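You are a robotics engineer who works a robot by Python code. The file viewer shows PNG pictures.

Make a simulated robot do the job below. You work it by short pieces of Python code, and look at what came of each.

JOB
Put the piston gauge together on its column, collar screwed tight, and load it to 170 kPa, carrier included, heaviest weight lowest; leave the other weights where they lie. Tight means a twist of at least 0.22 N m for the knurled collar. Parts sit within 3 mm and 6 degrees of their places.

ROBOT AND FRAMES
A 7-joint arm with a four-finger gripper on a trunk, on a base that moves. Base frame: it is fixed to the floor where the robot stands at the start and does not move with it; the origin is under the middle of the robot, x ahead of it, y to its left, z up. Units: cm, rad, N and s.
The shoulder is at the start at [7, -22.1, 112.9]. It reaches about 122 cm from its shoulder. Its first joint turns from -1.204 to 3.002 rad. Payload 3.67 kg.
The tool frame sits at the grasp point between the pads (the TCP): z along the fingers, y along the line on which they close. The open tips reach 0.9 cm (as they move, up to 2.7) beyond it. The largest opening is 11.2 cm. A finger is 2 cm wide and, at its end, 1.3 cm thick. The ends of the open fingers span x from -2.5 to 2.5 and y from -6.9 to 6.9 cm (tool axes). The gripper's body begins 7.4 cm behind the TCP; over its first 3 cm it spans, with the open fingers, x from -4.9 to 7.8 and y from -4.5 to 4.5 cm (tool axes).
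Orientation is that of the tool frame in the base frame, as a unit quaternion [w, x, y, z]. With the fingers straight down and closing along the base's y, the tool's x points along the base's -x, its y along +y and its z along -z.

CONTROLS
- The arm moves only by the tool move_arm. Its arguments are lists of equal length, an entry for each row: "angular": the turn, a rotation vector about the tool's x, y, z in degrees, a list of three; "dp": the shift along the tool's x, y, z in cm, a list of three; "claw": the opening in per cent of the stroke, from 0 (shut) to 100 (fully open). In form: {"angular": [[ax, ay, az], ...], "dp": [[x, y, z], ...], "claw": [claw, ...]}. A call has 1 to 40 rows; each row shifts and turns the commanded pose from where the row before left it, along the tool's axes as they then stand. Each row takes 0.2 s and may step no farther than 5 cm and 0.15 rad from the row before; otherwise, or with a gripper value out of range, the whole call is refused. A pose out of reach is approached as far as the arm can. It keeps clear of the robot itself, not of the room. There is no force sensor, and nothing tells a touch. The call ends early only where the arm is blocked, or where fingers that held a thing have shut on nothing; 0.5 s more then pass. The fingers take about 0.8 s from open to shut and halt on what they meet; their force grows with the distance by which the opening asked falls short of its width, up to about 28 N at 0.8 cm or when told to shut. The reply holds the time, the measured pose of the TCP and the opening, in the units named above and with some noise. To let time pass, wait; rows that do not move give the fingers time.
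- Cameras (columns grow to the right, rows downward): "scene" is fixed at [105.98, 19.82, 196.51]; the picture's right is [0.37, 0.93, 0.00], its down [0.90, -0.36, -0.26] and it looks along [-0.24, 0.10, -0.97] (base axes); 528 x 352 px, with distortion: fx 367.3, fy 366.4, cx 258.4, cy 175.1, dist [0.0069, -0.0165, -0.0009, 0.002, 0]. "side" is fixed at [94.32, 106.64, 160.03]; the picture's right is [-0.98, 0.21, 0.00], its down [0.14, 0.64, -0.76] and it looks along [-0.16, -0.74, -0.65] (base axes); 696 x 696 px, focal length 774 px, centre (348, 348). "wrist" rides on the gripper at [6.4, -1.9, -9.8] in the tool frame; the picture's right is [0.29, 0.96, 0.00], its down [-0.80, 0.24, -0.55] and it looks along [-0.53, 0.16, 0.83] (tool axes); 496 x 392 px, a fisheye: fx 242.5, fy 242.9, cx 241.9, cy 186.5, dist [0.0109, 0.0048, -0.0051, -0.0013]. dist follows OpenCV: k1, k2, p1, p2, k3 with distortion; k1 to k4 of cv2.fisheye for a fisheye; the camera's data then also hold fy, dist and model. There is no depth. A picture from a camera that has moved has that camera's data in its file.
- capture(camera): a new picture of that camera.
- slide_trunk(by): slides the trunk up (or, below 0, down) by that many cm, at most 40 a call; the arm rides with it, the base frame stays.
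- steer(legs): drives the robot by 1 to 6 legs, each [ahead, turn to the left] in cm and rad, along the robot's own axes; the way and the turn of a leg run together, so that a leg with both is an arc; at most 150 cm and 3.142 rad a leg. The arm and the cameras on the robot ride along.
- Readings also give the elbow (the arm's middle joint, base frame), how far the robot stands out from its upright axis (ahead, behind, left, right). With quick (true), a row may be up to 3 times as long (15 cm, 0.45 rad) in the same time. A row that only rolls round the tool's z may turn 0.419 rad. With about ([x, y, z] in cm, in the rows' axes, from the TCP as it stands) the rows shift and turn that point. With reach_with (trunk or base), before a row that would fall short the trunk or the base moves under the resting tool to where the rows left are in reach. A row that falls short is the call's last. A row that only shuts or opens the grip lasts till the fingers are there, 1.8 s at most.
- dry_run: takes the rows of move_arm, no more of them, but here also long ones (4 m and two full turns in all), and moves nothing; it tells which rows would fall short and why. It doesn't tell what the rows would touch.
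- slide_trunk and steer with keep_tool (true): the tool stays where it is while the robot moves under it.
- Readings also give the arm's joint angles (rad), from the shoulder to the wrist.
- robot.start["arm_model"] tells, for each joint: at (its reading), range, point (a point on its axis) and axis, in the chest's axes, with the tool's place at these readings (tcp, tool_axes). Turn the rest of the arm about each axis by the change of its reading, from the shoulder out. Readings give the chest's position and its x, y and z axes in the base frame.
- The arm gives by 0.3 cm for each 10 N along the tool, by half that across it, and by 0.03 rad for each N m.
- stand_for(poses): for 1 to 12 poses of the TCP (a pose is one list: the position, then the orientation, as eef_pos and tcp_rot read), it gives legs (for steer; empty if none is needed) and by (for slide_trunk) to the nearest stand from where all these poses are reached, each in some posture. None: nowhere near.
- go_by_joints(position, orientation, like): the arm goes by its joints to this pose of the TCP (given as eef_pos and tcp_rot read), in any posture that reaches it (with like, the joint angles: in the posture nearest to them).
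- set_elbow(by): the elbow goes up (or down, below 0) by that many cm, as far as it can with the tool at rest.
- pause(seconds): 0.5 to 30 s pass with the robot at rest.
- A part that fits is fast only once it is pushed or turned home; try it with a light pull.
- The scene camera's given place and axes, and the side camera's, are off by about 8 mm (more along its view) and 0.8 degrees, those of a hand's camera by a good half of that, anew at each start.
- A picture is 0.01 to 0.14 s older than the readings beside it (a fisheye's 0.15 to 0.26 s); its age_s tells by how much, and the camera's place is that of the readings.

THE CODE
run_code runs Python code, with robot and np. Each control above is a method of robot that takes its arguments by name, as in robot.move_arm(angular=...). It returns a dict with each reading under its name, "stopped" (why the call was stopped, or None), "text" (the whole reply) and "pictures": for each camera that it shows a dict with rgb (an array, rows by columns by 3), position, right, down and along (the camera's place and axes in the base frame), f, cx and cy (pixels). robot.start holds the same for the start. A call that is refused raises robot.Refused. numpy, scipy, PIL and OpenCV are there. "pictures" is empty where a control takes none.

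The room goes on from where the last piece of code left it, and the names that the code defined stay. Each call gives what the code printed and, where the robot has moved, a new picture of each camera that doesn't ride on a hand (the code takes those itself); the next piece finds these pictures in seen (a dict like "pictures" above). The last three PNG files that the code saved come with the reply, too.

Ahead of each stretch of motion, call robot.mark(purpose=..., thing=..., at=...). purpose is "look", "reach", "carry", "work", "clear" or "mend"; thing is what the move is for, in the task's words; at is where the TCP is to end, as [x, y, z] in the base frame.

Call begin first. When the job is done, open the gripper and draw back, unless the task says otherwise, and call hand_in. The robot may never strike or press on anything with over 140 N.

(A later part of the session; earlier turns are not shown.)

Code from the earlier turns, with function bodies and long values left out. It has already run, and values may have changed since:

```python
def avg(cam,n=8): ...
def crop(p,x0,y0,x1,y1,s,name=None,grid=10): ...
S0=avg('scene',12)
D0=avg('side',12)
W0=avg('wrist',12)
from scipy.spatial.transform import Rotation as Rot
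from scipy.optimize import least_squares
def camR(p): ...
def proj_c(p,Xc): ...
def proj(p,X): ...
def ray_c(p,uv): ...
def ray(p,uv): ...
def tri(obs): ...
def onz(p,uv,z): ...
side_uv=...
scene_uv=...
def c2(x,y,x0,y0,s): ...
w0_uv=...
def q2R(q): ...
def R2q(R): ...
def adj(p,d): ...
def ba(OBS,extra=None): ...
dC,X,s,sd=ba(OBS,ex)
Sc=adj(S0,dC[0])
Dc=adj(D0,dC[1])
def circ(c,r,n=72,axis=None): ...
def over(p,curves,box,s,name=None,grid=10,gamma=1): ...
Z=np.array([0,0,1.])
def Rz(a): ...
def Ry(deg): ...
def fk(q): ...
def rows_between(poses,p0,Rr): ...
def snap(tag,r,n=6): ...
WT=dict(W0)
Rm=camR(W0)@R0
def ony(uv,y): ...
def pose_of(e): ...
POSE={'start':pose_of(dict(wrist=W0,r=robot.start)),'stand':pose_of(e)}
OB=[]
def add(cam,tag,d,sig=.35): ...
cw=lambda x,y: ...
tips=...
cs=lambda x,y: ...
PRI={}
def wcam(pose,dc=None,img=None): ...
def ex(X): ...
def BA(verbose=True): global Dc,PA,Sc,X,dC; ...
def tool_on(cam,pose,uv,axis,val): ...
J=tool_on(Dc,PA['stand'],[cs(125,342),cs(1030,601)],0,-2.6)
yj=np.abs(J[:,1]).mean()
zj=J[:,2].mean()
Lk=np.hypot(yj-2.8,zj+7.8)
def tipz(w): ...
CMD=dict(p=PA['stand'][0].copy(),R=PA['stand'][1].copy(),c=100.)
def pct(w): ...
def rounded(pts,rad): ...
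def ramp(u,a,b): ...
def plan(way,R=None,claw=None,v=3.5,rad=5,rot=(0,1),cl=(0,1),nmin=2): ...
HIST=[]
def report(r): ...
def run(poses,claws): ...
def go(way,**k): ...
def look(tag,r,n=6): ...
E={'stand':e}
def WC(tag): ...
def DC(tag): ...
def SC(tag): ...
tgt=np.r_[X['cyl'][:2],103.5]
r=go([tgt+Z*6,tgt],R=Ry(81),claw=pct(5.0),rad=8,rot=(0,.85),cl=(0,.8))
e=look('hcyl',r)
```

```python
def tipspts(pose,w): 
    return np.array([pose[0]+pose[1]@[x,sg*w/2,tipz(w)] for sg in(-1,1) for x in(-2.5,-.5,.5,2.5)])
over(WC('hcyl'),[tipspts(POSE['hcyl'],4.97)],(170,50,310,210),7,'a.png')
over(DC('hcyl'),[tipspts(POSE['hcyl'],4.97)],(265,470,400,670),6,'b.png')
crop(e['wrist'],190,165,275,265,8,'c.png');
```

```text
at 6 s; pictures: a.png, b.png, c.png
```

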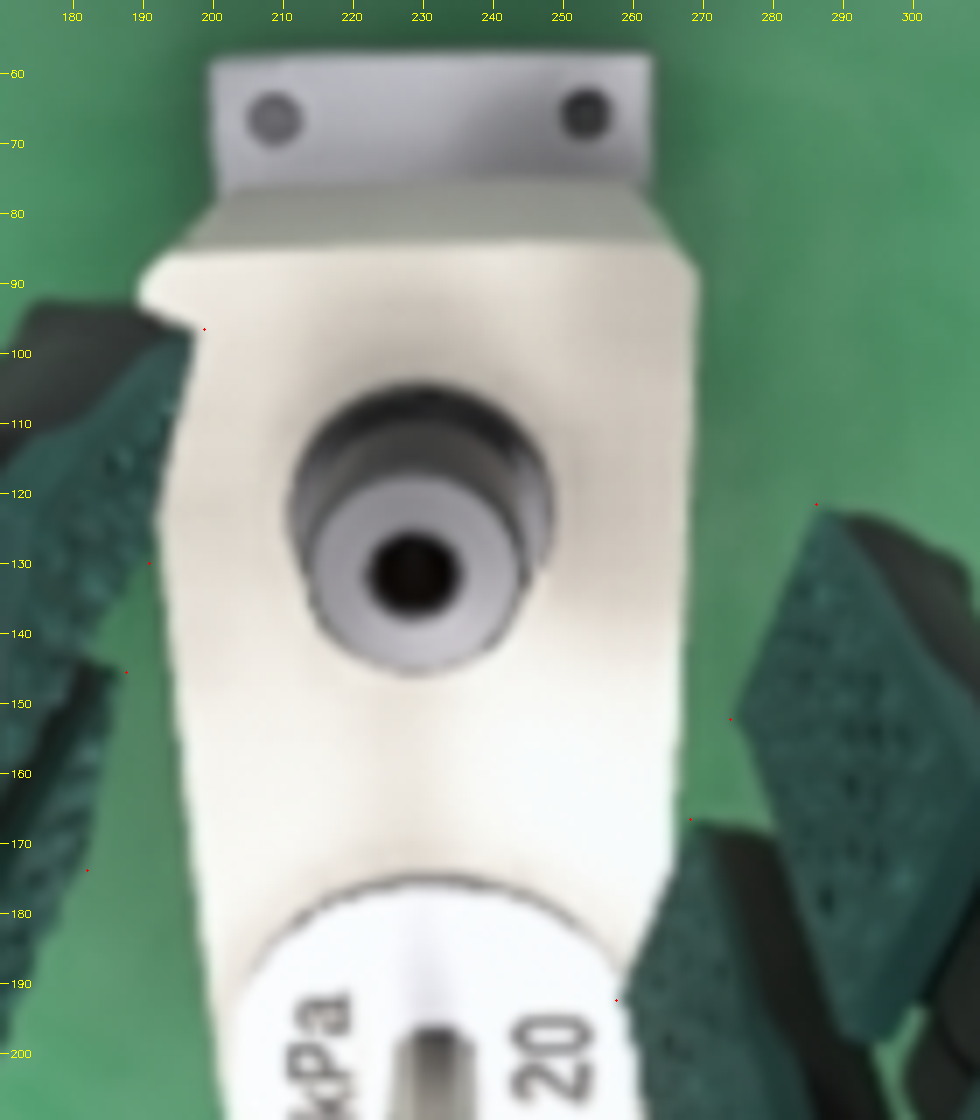

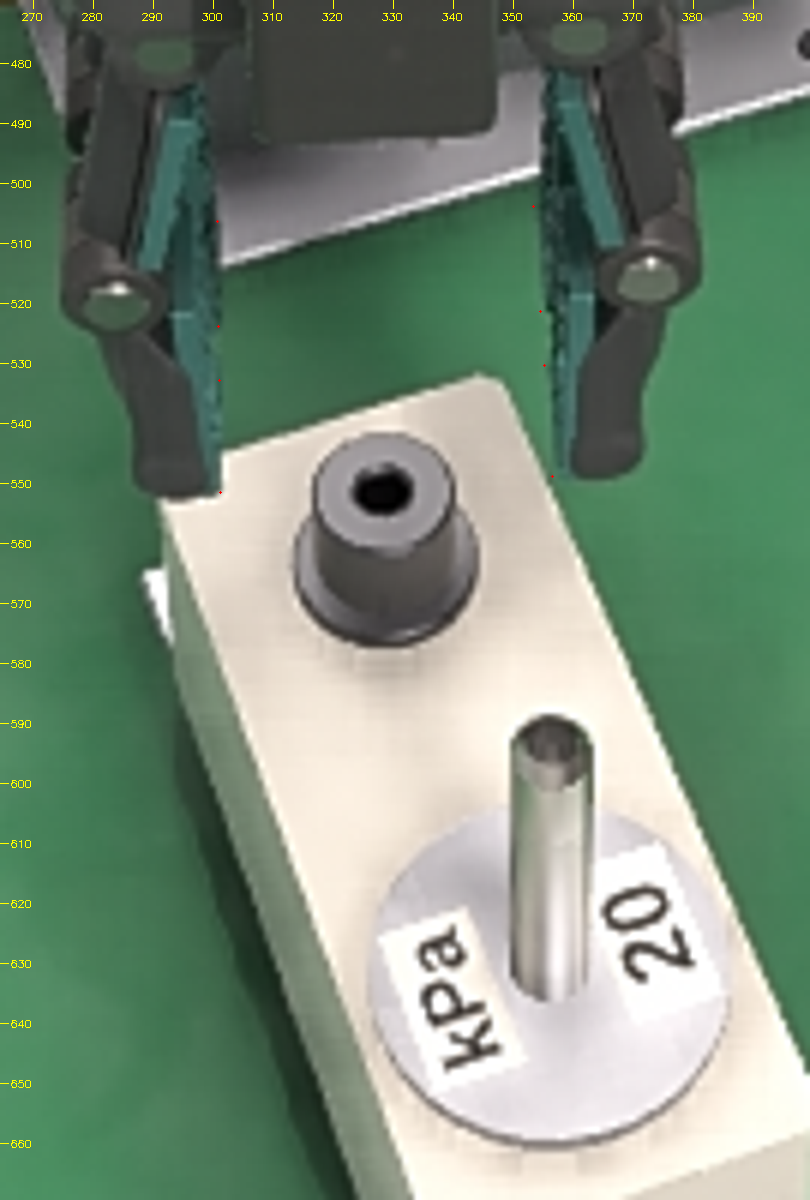

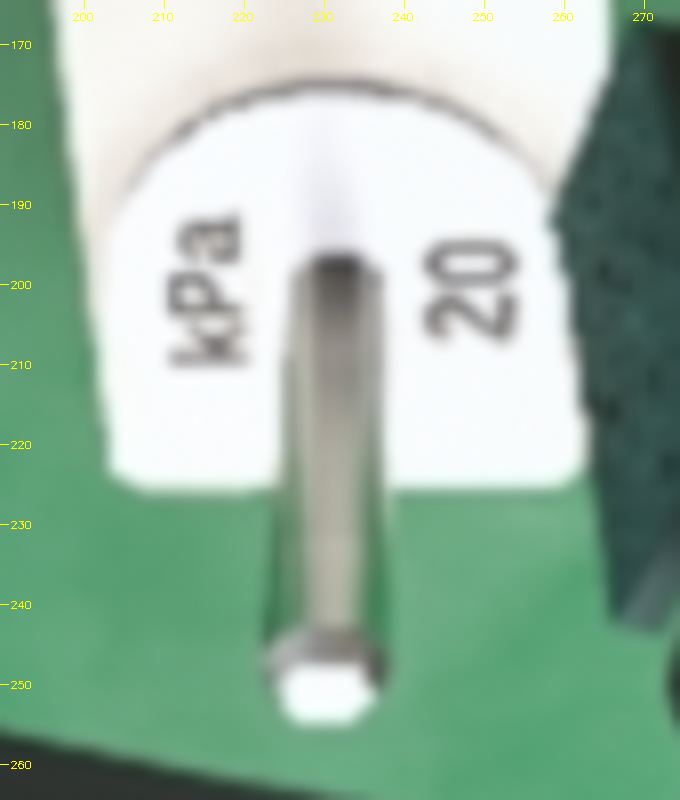

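```python
ca=lambda x,y:c2(x,y,170,50,7); cb=lambda x,y:c2(x,y,265,470,6); cc=lambda x,y:c2(x,y,190,165,8)
add('wrist','hcyl',dict(cyl=ca(413,575),hB=ca(274,119),hA=ca(586,115),stemtop=cc(327,693),stembase=cc(338,287),sB=c2(1089,9,0,0,3)),.4)
add('wrist','hcyl',dict(Tam3=ca(197,333),Tam1=ca(119,673),Tap3=ca(822,508),Tap2=ca(735,720),Tap1=ca(696,821),Tap0=ca(622,1000)),.6)
add('side','hcyl',dict(Tam0=cb(218,493),Tap0=cb(556,477),TpivM=cb(164,57),TpivP=cb(580,37)),.5)
for sgn,nm in((-1,'m'),(1,'p')):
    for i,x in enumerate([-2.5,-.5,.5,2.5]):
        PRI[f'T{nm}{i}']=(np.array([x,5.63*sgn,.9]),np.array([.06,.1,.1])); PRI[f'Ta{nm}{i}']=(np.array([x,2.52*sgn,2.59]),np.array([.06,.1,.15]))
ex0=ex
def ex(X):
    r=[ex0(X)]; ds=[]
    for pre,w in (('T',11.19),('Ta',4.99)):
        ks=[f'{pre}{n}{i}' for n in'mp' for i in range(4) if f'{pre}{n}{i}' in X]; A=np.array([X[k] for k in ks])
        r.append((A[:,2]-A[:,2].mean())/.015); ds+=list(np.abs(A[:,1])-w/2)
    r.append((np.array(ds)-np.mean(ds))/.015)
    for ii in('03','12'):
        a=np.array([abs(X[k][0]) for k in X if k in PRI and k[-1] in ii]); r.append((a-a.mean())/.015)
    return np.concatenate(r)
BA(); print({k:X[k] for k in X if k[:2]=='Ta'})
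```

```text
scene None rms 0.13 []
side None rms 0.14 []
wrist start rms 0.11 []
wrist stand rms 0.26 []
side stand rms 0.2 []
wrist hcyl rms 0.16 []
side hcyl rms 0.39 []
[[ 0.019 -0.617 -0.919 -0.001 -0.007 -0.01 ]
 [ 0.067 -0.368  0.002 -0.008 -0.003  0.003]
 [ 0.571  0.818 -0.022 -0.007  0.006  0.001]] 
 [[0.384 0.505 0.159 0.005 0.003 0.002]
 [0.13  0.163 0.128 0.002 0.002 0.002]
 [0.026 0.032 0.049 0.002 0.002 0.001]] 21.848511282455625
hcyl [ 0.001 -0.005 -0.018]
stand [-0.001 -0.008  0.013]
start [0.001 0.013 0.002]
Tam0 [-2.504 -2.553  2.591] [0.019 0.02  0.042]
Tam1 [-0.514 -2.55   2.589] [0.018 0.019 0.041]
Tam3 [ 2.499 -2.548  2.589] [0.018 0.019 0.042]
Tap0 [-2.504  2.545  2.592] [0.018 0.019 0.041]
Tap1 [-0.511  2.551  2.59 ] [0.018 0.019 0.041]
Tap2 [0.512 2.548 2.591] [0.018 0.019 0.041]
Tap3 [2.504 2.55  2.59 ] [0.018 0.019 0.042]
TpivM [-2.701 -2.812 -7.794] [0.088 0.02  0.08 ]
TpivP [-2.702  2.811 -7.793] [0.088 0.02  0.08 ]
col [ 84.296  41.542 101.719] [0.062 0.097 0.11 ]
collar [77.425 17.774 91.538] [0.083 0.084 0.113]
cyl [87.255 64.194 97.62 ] [0.047 0.048 0.075]
hA [85.718 60.043 90.233] [0.056 0.058 0.114]
hB [89.86  60.602 90.232] [0.06  0.061 0.116]
lamp [81.073 34.285 95.967] [0.066 0.078 0.106]
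pA [90.085 54.033 90.127] [0.068 0.077 0.112]
pC [93.258 31.286 90.146] [0.082 0.1   0.114]
pipe [96.351 49.347 90.185] [0.073 0.092 0.128]
sA [89.402 53.01  90.285] [0.068 0.073 0.094]
sB [76.338 51.21  90.28 ] [0.061 0.059 0.092]
sD [79.251 30.206 90.278] [0.083 0.087 0.096]
stembase [86.235 71.739 95.669] [0.052 0.056 0.081]
stemtop [ 86.211  71.669 101.943] [0.047 0.054 0.066]
tc [ 73.805 -19.226  89.737] [0.116 0.123 0.176]
w40 [105.513  52.726  90.838] [0.079 0.094 0.129]
w60 [90.235 13.515 91.299] [0.093 0.092 0.118]
w70 [114.7    13.234  91.623] [0.11  0.132 0.148]
w90 [106.673   0.518  92.093] [0.118 0.11  0.137]
{'Tam0': array([-2.504, -2.553,  2.591]), 'Tam1': array([-0.514, -2.55 ,  2.589]), 'Tam3': array([ 2.499, -2.548,  2.589]), 'Tap0': array([-2.504,  2.545,  2.592]), 'Tap1': array([-0.511,  2.551,  2.59 ]), 'Tap2': array([0.512, 2.548, 2.591]), 'Tap3': array([2.504, 2.55 , 2.59 ])}
at 6 s; pictures: none, as the robot has not moved
```

```python
OFF=POSE['hcyl'][0]-CMD['p']
tgt=np.r_[X['cyl'][:2],98.72]
robot.mark(purpose='reach',thing='cylinder',at=tgt.tolist())
ps,cl=plan([tgt-OFF],claw=pct(3.6),v=1.8)
r=run(ps+[ps[-1]],cl+[pct(1.25)])
e=look('gcyl',r)
over(WC('gcyl'),[circ(X['cyl'],1.13),circ(X['cyl'],.47),circ(X['stemtop'],.45),np.array([X[k] for k in X if k[0]!='T'])],(120,0,370,290),4,'a.png',20)
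over(DC('gcyl'),[tipspts(POSE['gcyl'],r['width']),circ(X['cyl'],1.13)],(265,470,400,670),6,'b.png');
```

```text
t 8.3 stopped None pos [87.28, 64.18, 98.8] off [-0.033 -0.154  0.165] rot off [ 0.     0.003 -0.004] width 2.01 q [2.251, 0.075, 0.389, 1.314, -0.405, -1.026, -0.211] chest [18.13, 7.38, 112.84]
gcyl pose [87.347 64.276 98.767] minus cmd [ 0.034 -0.059  0.133]
at 8 s; pictures: scene, side, a.png, b.png
```

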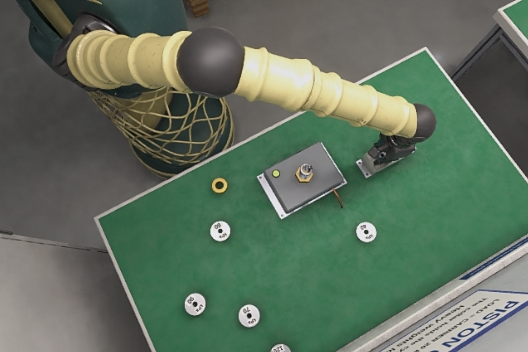

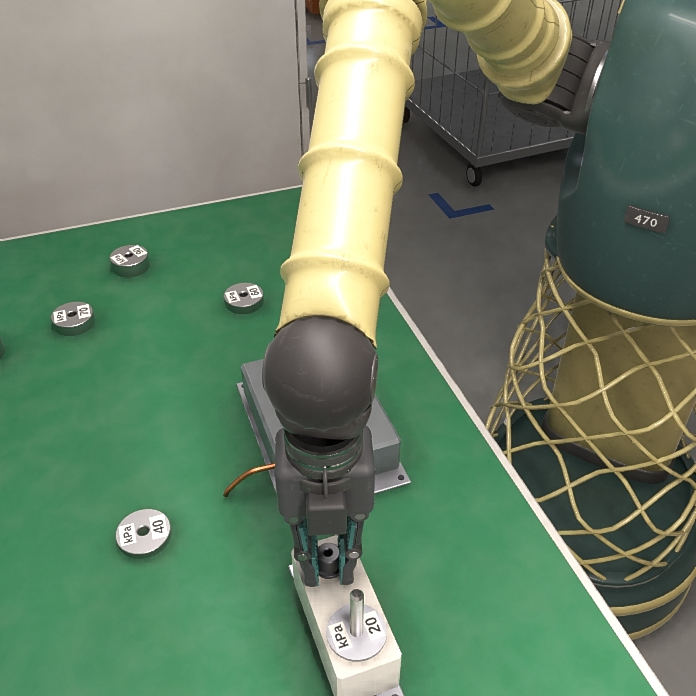

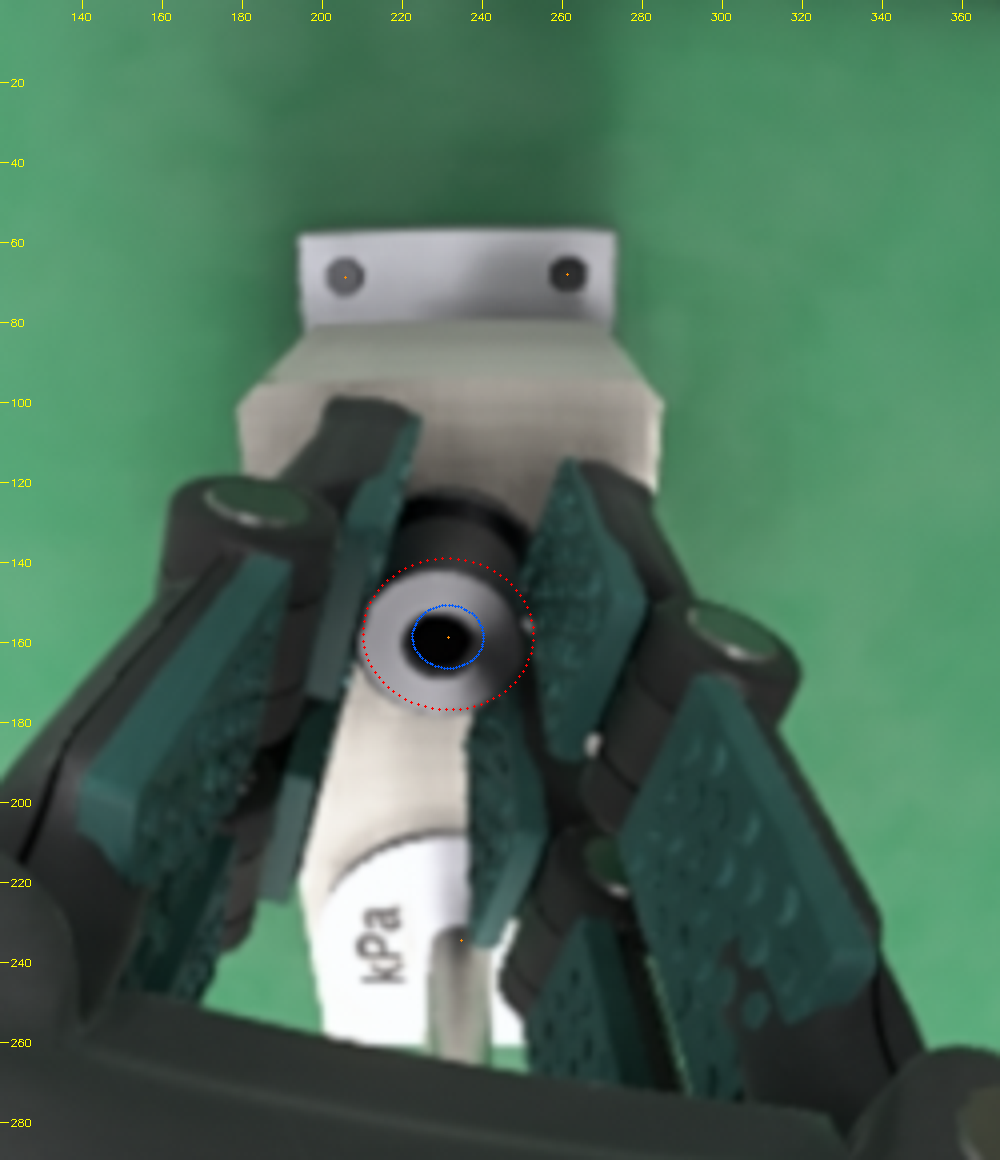

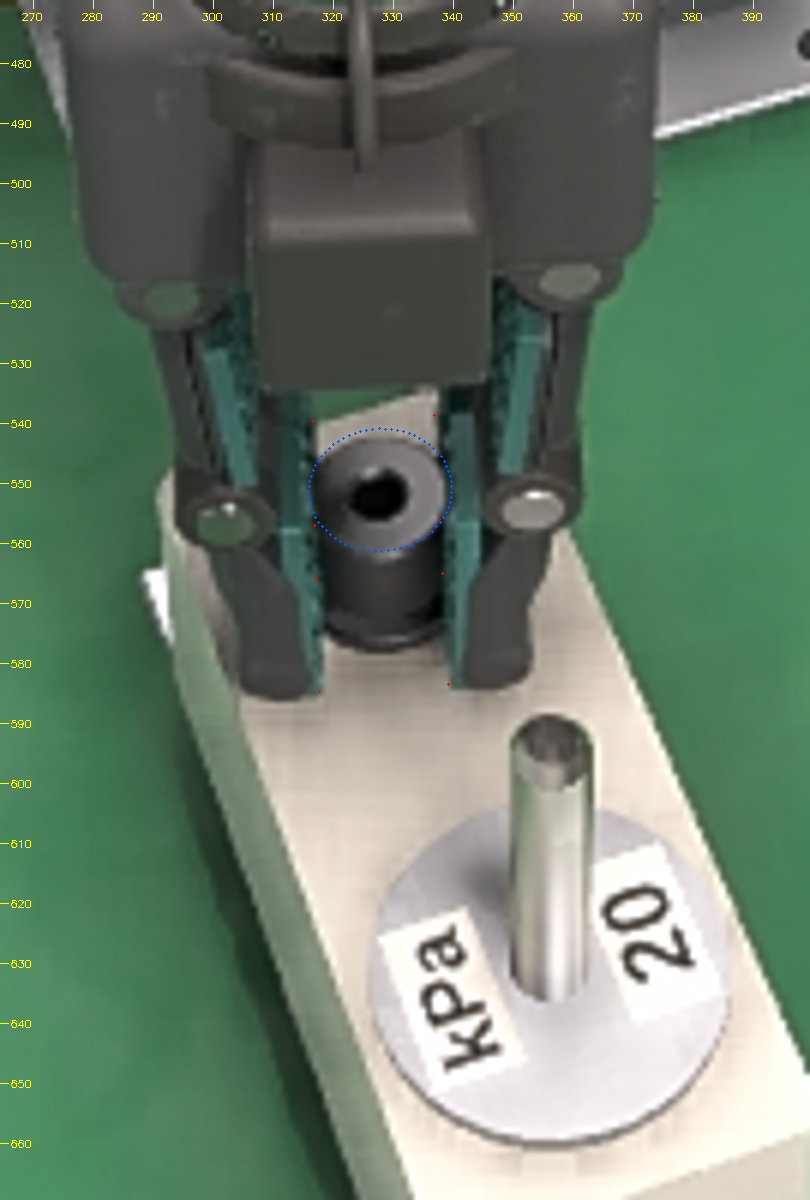

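```python
OFF=np.array([-.01,-.1,.11])
tgt=np.r_[X['col'][:2],111.0]
robot.mark(purpose='carry',thing='cylinder',at=[*X['col'][:2],105.1])
p=CMD['p']
r=go([np.r_[p[:2],112.5],tgt-OFF+Z*1.5,tgt-OFF],rad=[7.5,1.5],v=3)
e=look('hcol',r)
cur=[circ(X['col'],1.7),circ(X['col'],1.05),np.array([X[k] for k in X if k[0]!='T'])]
over(WC('hcol'),cur,(100,0,400,290),4,'a.png',20)
over(DC('hcol'),cur+[tipspts(POSE['hcol'],r['width'])],(255,230,375,420),6,'b.png');
```

```text
t 11.7 stopped None pos [84.46, 41.56, 110.96] off [ 0.154 -0.082  0.07 ] rot off [ 0.    -0.    -0.004] width 2.01 q [2.697, 0.319, 0.278, 1.819, -0.482, -1.004, -0.225] chest [18.16, 7.35, 112.82]
hcol pose [ 84.419  41.523 110.964] minus cmd [ 0.112 -0.12   0.074]
at 12 s; pictures: scene, side, a.png, b.png
```

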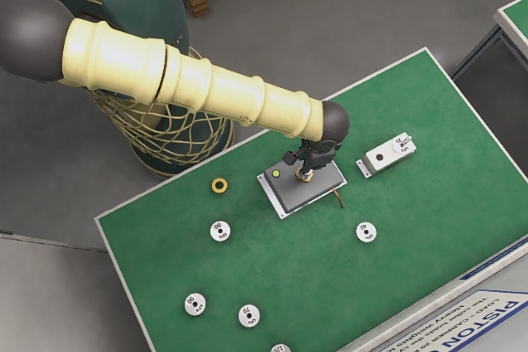

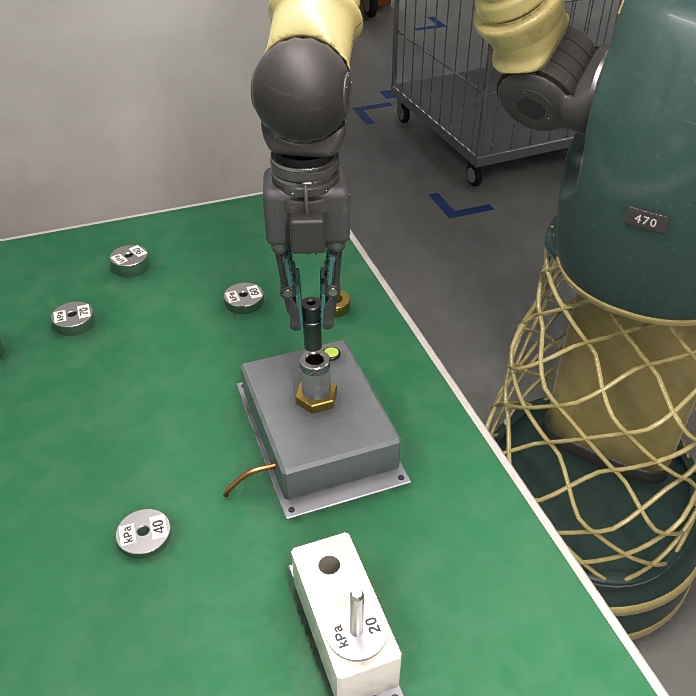

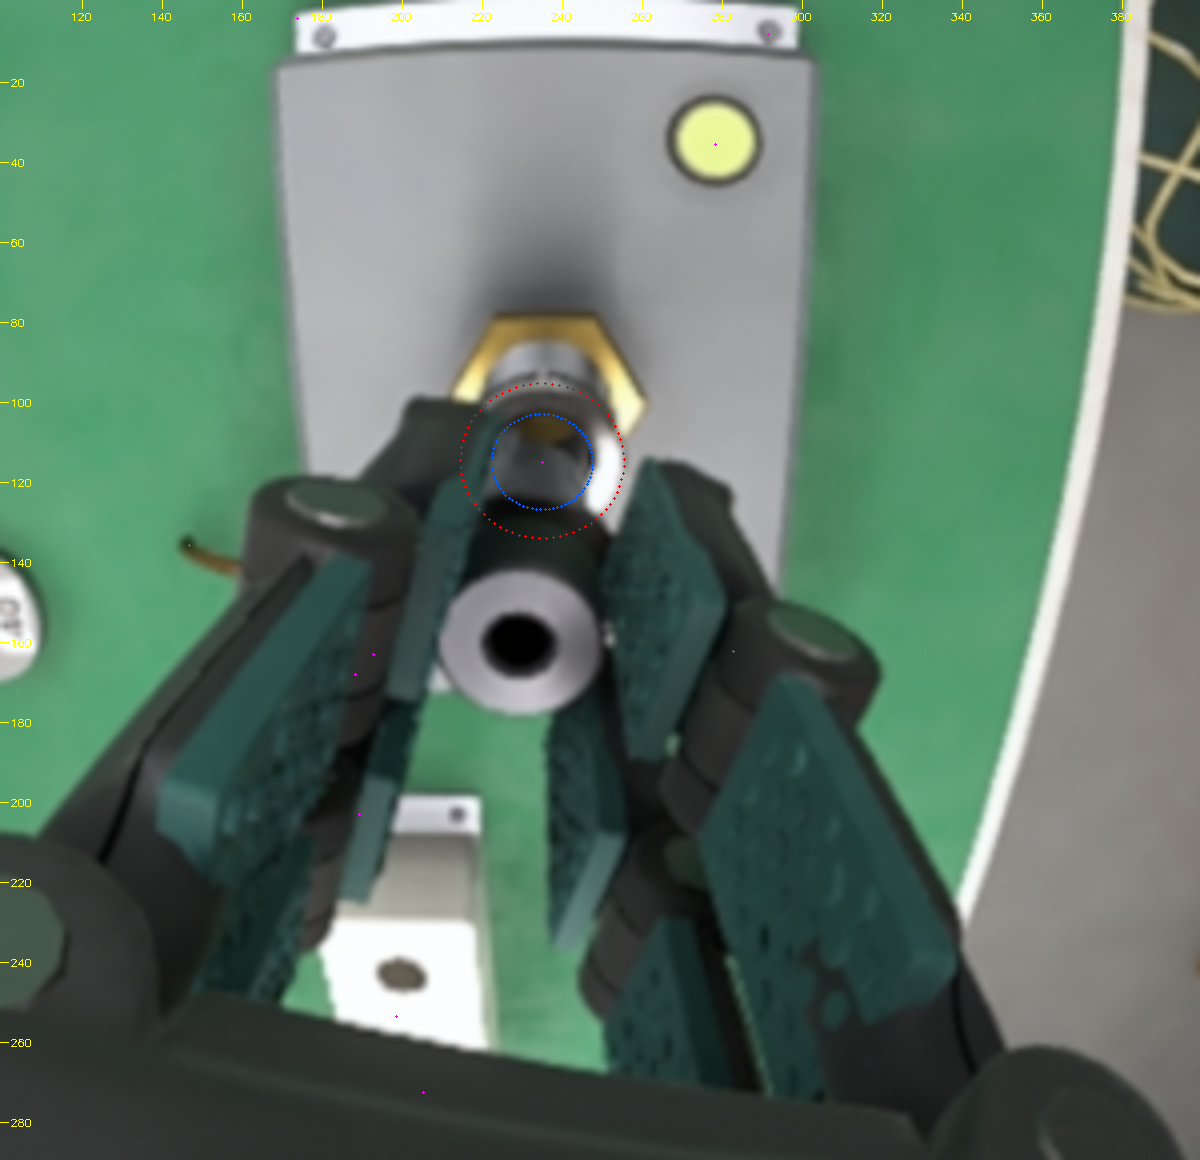

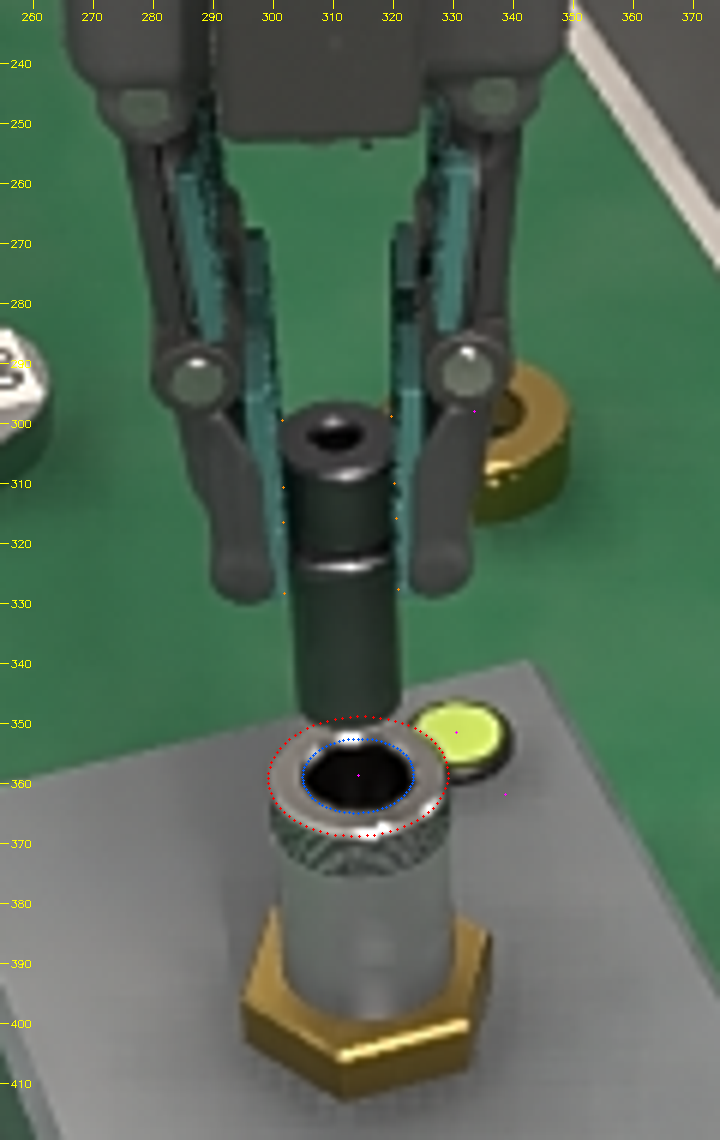

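```python
def blob(img,uv,rad,dark=True,ch=None):
    g=img['f64'].mean(2) if ch is None else img['f64']@np.array(ch,float); uv=np.array(uv,float)
    for it in range(4):
        s=6; n=int(rad*s); yy,xx=np.mgrid[-n:n+1,-n:n+1]/s; m=np.hypot(xx,yy)<=rad
        from scipy.ndimage import map_coordinates,label
        v=map_coordinates(g,[yy+uv[1],xx+uv[0]],order=3,mode='nearest'); v=-v if dark else v
        bg=np.median(v[m&(np.hypot(xx,yy)>rad*.85)]); fg=np.percentile(v[np.hypot(xx,yy)<rad*.5],85)
        b=(v>(bg+fg)/2)&m; L,_=label(b); k=L[n,n] or np.bincount(L[L>0]).argmax(); b=L==k
        uv=uv+[xx[b].mean(),yy[b].mean()]
    return uv
w=E['hcol']['wrist']; c4=lambda x,y:c2(x,y,100,0,4)
o=dict(lamp=blob(w,c4(714,140),11.5,False,[0,1,-1]),sD=c4(769,31),sC=c4(325,37),hA=blob(w,c4(457,814),4),Tcyl=blob(w,c4(519,644),15),hole=blob(w,c4(401,975),10))
print(o); add('wrist','hcol',o,.35)
d=E['hcol']['side']; c6=lambda x,y:c2(x,y,255,230,6)
o=dict(Tcyl=c6(335,436),TpivM=c6(145,106),TpivP=c6(493,96)); add('side','hcol',o,.4)
add('side',None,dict(hole=blob(d,(329,564),15)),.3); add('scene',None,dict(hole=blob(E['hcol']['scene'],(379,157),6)),.3)
w=E['gcyl']['wrist']; c4=lambda x,y:c2(x,y,120,0,4)
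o=dict(hB=blob(w,c4(345,276),7.5),hA=blob(w,c4(567,273),7.5)); print(o); add('wrist','gcyl',o,.35)
add('side','gcyl',dict(TpivM=cb(172,300),TpivP=cb(569,278)),.4)
import inspect
BA()
over(WC('hcol'),[circ(X['col'],1.7),circ(X['col'],1.05),circ(X['col']-Z*4.8,1.65)],(200,65,275,185),10,'a.png',gamma=.6)
p,R=PA['hcol']; ct=p+R@X['Tcyl']; print(p,ct,X['col'])
over(DC('hcol'),[circ(ct,1.1),circ(ct-Z*2.0,1.5),circ(ct-Z*6.3,1.)],(285,285,345,385),11,'b.png',gamma=.6);
```

```text
{'lamp': array([278.543,  34.71 ]), 'sD': (291.75, 7.25), 'sC': (180.75, 8.75), 'hA': array([213.745, 203.329]), 'Tcyl': array([229.44 , 160.685]), 'hole': array([199.963, 243.407])}
{'hB': array([205.921,  68.887]), 'hA': array([261.313,  68.422])}
scene None rms 0.13 []
side None rms 0.12 []
wrist start rms 0.09 []
wrist stand rms 0.27 []
side stand rms 0.23 []
wrist hcyl rms 0.16 []
side hcyl rms 0.45 []
wrist hcol rms 0.16 []
side hcol rms 0.13 []
wrist gcyl rms 0.11 []
side gcyl rms 0.24 []
[[-0.141 -0.55  -0.957 -0.    -0.005 -0.009]
 [ 0.023 -0.377 -0.023 -0.008 -0.002  0.004]
 [ 0.566  0.813 -0.015 -0.007  0.006  0.001]] 
 [[0.367 0.49  0.149 0.005 0.003 0.002]
 [0.11  0.152 0.111 0.002 0.001 0.001]
 [0.023 0.03  0.047 0.002 0.001 0.001]] 27.057068499010754
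gcyl [-0.009 -0.006 -0.001]
hcol [-0.001  0.025 -0.015]
hcyl [ 0.019 -0.011 -0.01 ]
stand [-0.006 -0.016  0.023]
start [-0.001  0.01   0.001]
Tam0 [-2.502 -2.553  2.587] [0.019 0.02  0.041]
Tam1 [-0.513 -2.549  2.585] [0.018 0.019 0.041]
Tam3 [ 2.498 -2.546  2.586] [0.018 0.018 0.042]
Tap0 [-2.502  2.542  2.588] [0.018 0.019 0.041]
Tap1 [-0.511  2.548  2.587] [0.018 0.019 0.041]
Tap2 [0.512 2.546 2.587] [0.018 0.019 0.041]
Tap3 [2.503 2.548 2.587] [0.018 0.019 0.042]
Tcyl [ 0.    -0.018  1.066] [0.031 0.02  0.059]
TpivM [-2.68  -2.806 -7.783] [0.076 0.015 0.075]
TpivP [-2.679  2.806 -7.782] [0.076 0.015 0.075]
col [ 84.295  41.515 101.731] [0.054 0.09  0.106]
collar [77.409 17.758 91.564] [0.072 0.078 0.106]
cyl [87.275 64.184 97.638] [0.037 0.039 0.07 ]
hA [85.737 60.051 90.26 ] [0.038 0.042 0.098]
hB [89.854 60.598 90.259] [0.041 0.043 0.101]
hole [87.267 64.242 95.468] [0.042 0.051 0.078]
lamp [81.066 34.232 95.961] [0.047 0.053 0.091]
pA [90.106 54.021 90.16 ] [0.057 0.071 0.105]
pC [93.255 31.26  90.178] [0.069 0.092 0.107]
pipe [96.367 49.323 90.215] [0.06  0.084 0.123]
sA [89.421 52.989 90.297] [0.056 0.065 0.084]
sB [76.354 51.206 90.29 ] [0.053 0.053 0.082]
sC [92.288 31.932 90.289] [0.063 0.066 0.086]
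sD [79.251 30.155 90.29 ] [0.059 0.064 0.085]
stembase [86.263 71.729 95.686] [0.042 0.047 0.074]
stemtop [ 86.235  71.659 101.954] [0.038 0.046 0.061]
tc [ 73.77  -19.205  89.794] [0.101 0.115 0.158]
w40 [105.534  52.694  90.873] [0.064 0.085 0.123]
w60 [90.214 13.493 91.336] [0.079 0.084 0.111]
w70 [114.679  13.188  91.672] [0.091 0.122 0.141]
w90 [106.637   0.493  92.149] [0.099 0.101 0.128]
[ 84.418  41.548 110.949] [ 84.436  41.545 109.884] [ 84.295  41.515 101.731]
at 12 s; pictures: a.png, b.png
```

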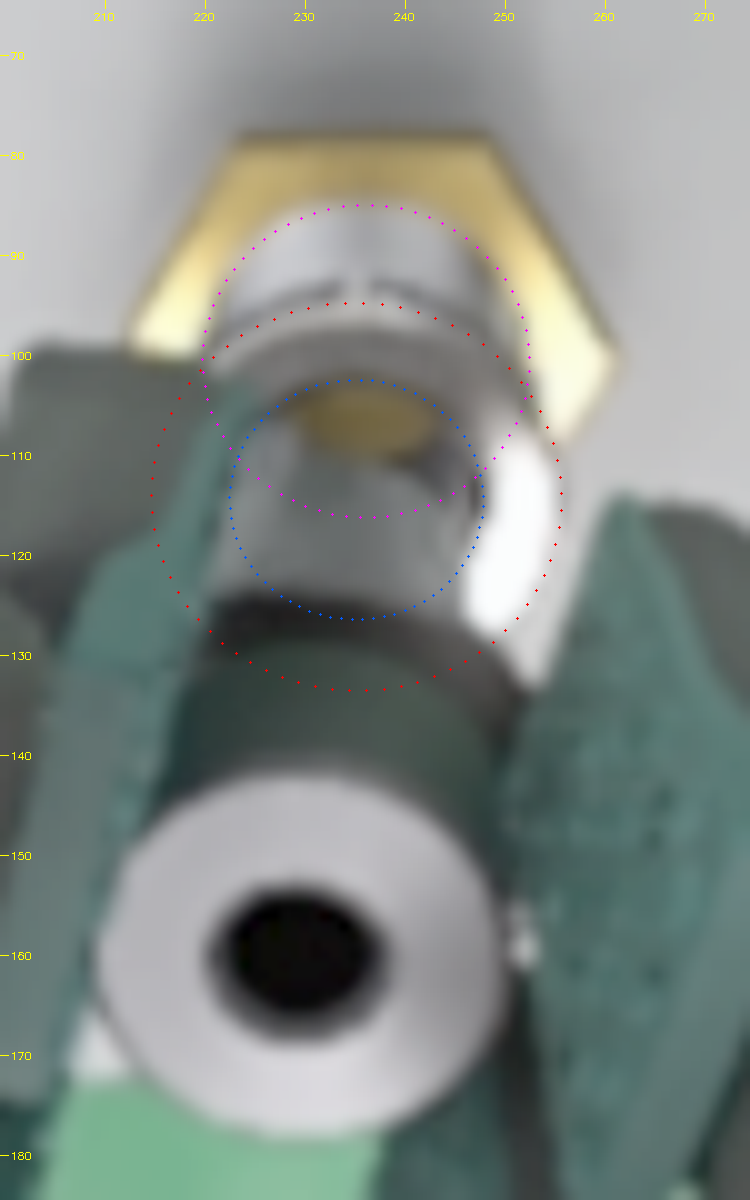

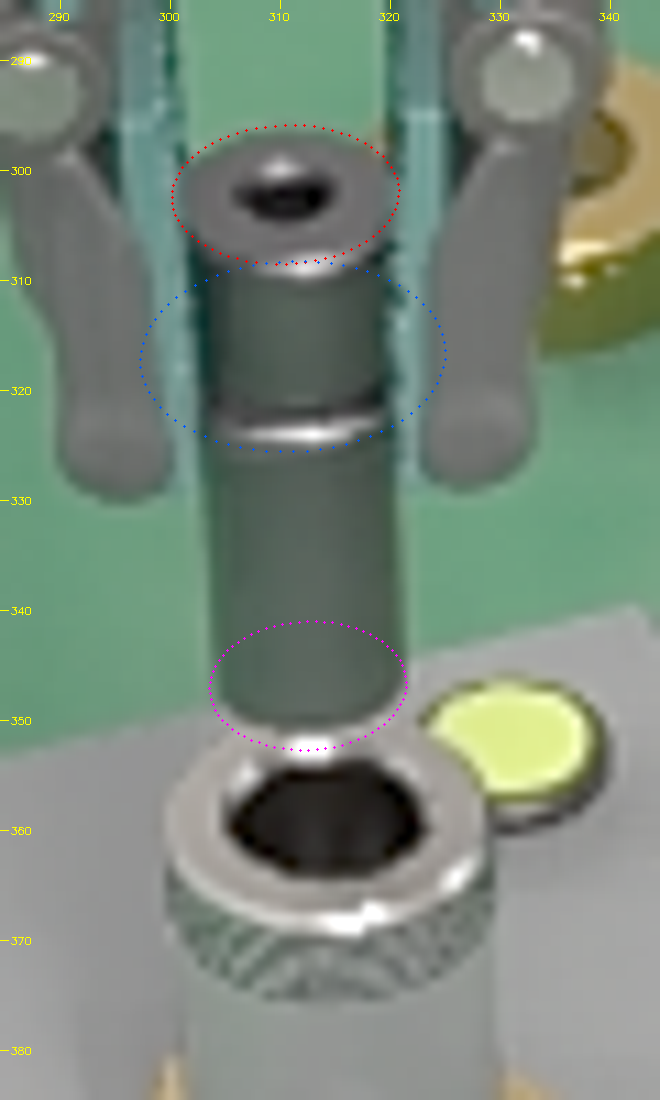

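```python
dxy=X['col']-ct; dxy[2]=0
p0=CMD['p'].copy()
r=go([p0+dxy-Z*1.2,p0+dxy-Z*3.0],v=.8,rad=.5)
e=look('icol',r,4)
print(blob(e['wrist'],(229.4,160.7),15))
p,R=POSE['icol']; ct2=p+R@X['Tcyl']
over(DC('icol'),[circ(ct2,1.1),circ(X['col'],1.05)],(275,285,355,405),8,'b.png',gamma=.6);
```

```text
t 13.4 stopped None pos [84.18, 41.29, 107.87] off [ 0.015 -0.323 -0.02 ] rot off [ 0.005 -0.003 -0.003] width 2.01 q [2.672, 0.312, 0.264, 1.852, -0.494, -0.939, -0.213] chest [18.18, 7.39, 112.81]
icol pose [ 84.2    41.426 107.853] minus cmd [ 0.035 -0.187 -0.037]
[229.762 160.432]
at 13 s; pictures: scene, side, b.png
```

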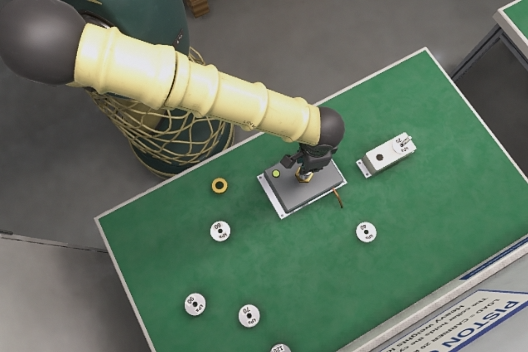

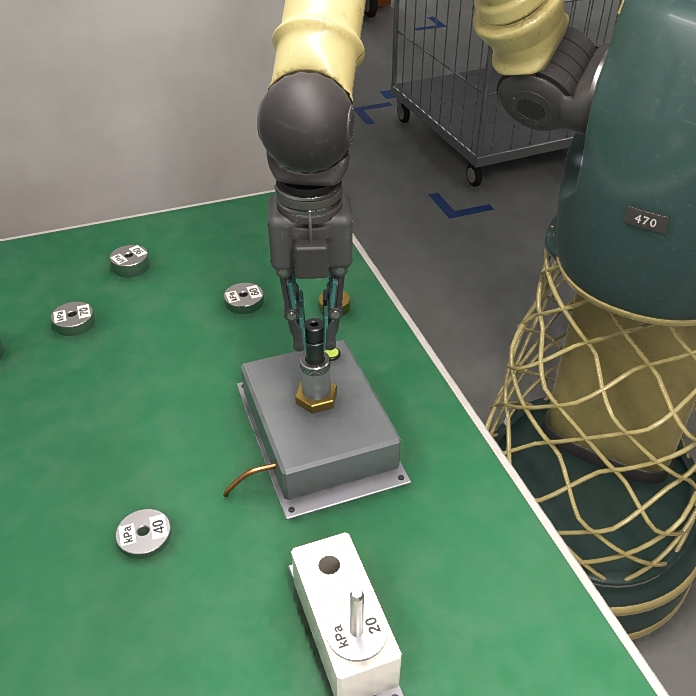

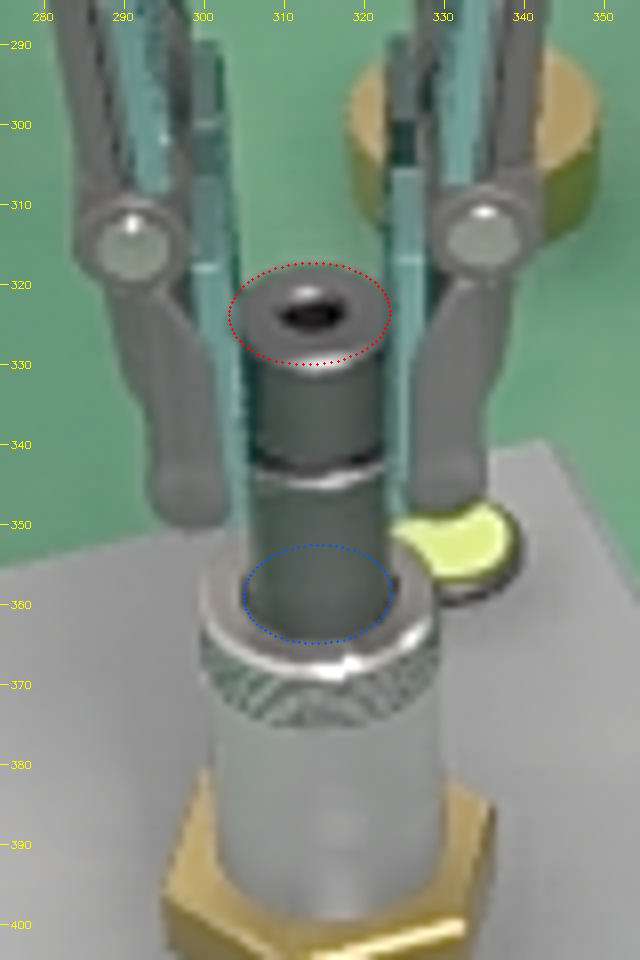

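```python
r=go([CMD['p']+[.04,.04,-3.08]],v=.9)
e=look('scol',r,4)
print(blob(e['wrist'],(229.4,160.7),15))
p,R=POSE['scol']; ct2=p+R@X['Tcyl']; print(ct2)
over(DC('scol'),[circ(ct2,1.1),circ(X['col']+Z*2.17,1.1)],(275,285,355,405),8,'b.png',gamma=.6);
```

```text
t 14.7 stopped None pos [84.23, 41.6, 105.1] off [ 0.025 -0.053  0.29 ] rot off [ 0.003 -0.    -0.004] width 1.99 q [2.637, 0.305, 0.255, 1.864, -0.503, -0.894, -0.209] chest [18.14, 7.36, 112.83]
scol pose [ 84.205  41.64  105.109] minus cmd [ 0.    -0.013  0.299]
[229.823 160.445]
[ 84.224  41.639 104.043]
at 15 s; pictures: scene, side, b.png
```

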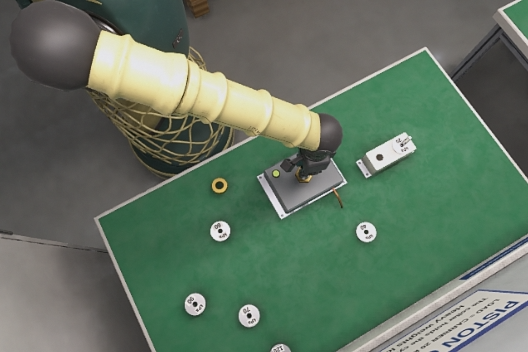

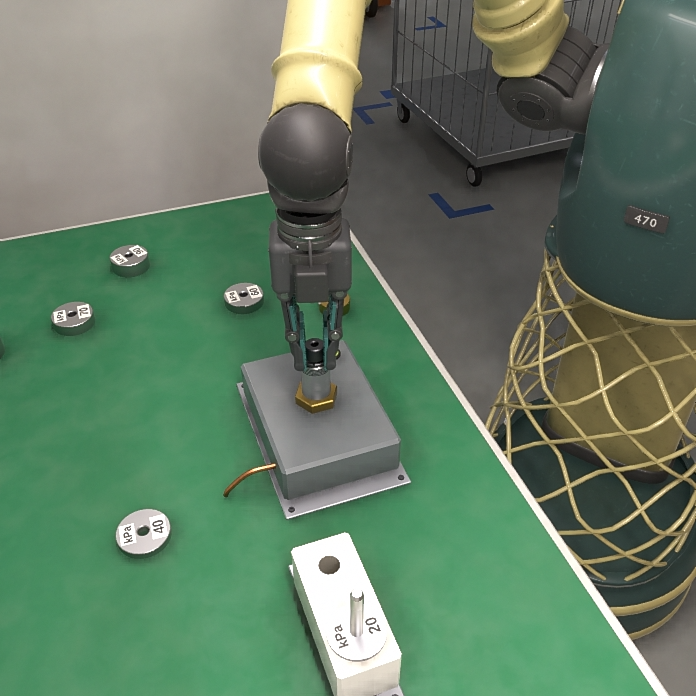

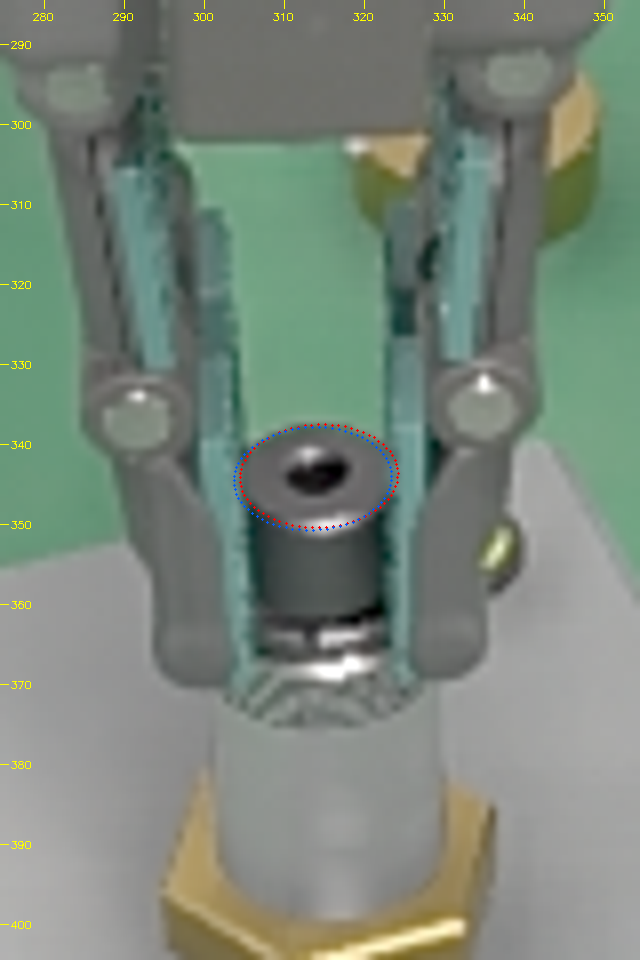

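```python
OFF=np.array([.05,-.12,.06])
robot.mark(purpose='clear',thing='cylinder',at=(CMD['p']+Z*3).tolist())
r=run([(CMD['p'].copy(),CMD['R'])],[pct(4.2)])
e=look('rcyl',r,6)
tgt=np.r_[X['collar'][:2],96.5]
robot.mark(purpose='reach',thing='collar',at=[*X['collar'][:2],92.8])
r=go([CMD['p']+Z*5.5,tgt-OFF+Z*7,tgt-OFF],R=Ry(155),claw=pct(7.0),rad=[4,6],rot=(.17,.92),cl=(0,.5))
e=look('hcollar',r)
cur=[circ(X['collar'],2.3),circ(X['collar'],1.22),np.array([X[k] for k in X if k[0]!='T'])]
over(WC('hcollar'),cur,(0,0,496,300),3,'a.png',20)
over(DC('hcollar'),[circ(X['col']+Z*2.17,1.1)],(285,325,350,410),10,'b.png',gamma=.7)
over(WC('rcyl'),[circ(X['col']+Z*2.17,1.1),np.array([X[k] for k in X if k[0]!='T'])],(100,0,400,290),4,'c.png',20);
```

```text
t 15.5 stopped None pos [84.2, 41.64, 104.96] off [-0.005 -0.013  0.15 ] rot off [ 0.003 -0.    -0.004] width 4.26 q [2.635, 0.305, 0.253, 1.866, -0.504, -0.888, -0.209] chest [18.13, 7.35, 112.81]
rcyl pose [ 84.188  41.607 104.936] minus cmd [-0.017 -0.045  0.126]
t 18.9 stopped None pos [77.26, 17.76, 96.55] off [-0.099 -0.118  0.11 ] rot off [-0.003  0.005 -0.001] width 7.03 q [2.889, 0.826, 0.093, 2.37, -1.147, -0.93, -1.134] chest [18.15, 7.35, 112.83]
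hcollar pose [77.242 17.719 96.567] minus cmd [-0.116 -0.16   0.127]
at 19 s; pictures: scene, side, a.png, b.png, c.png
```

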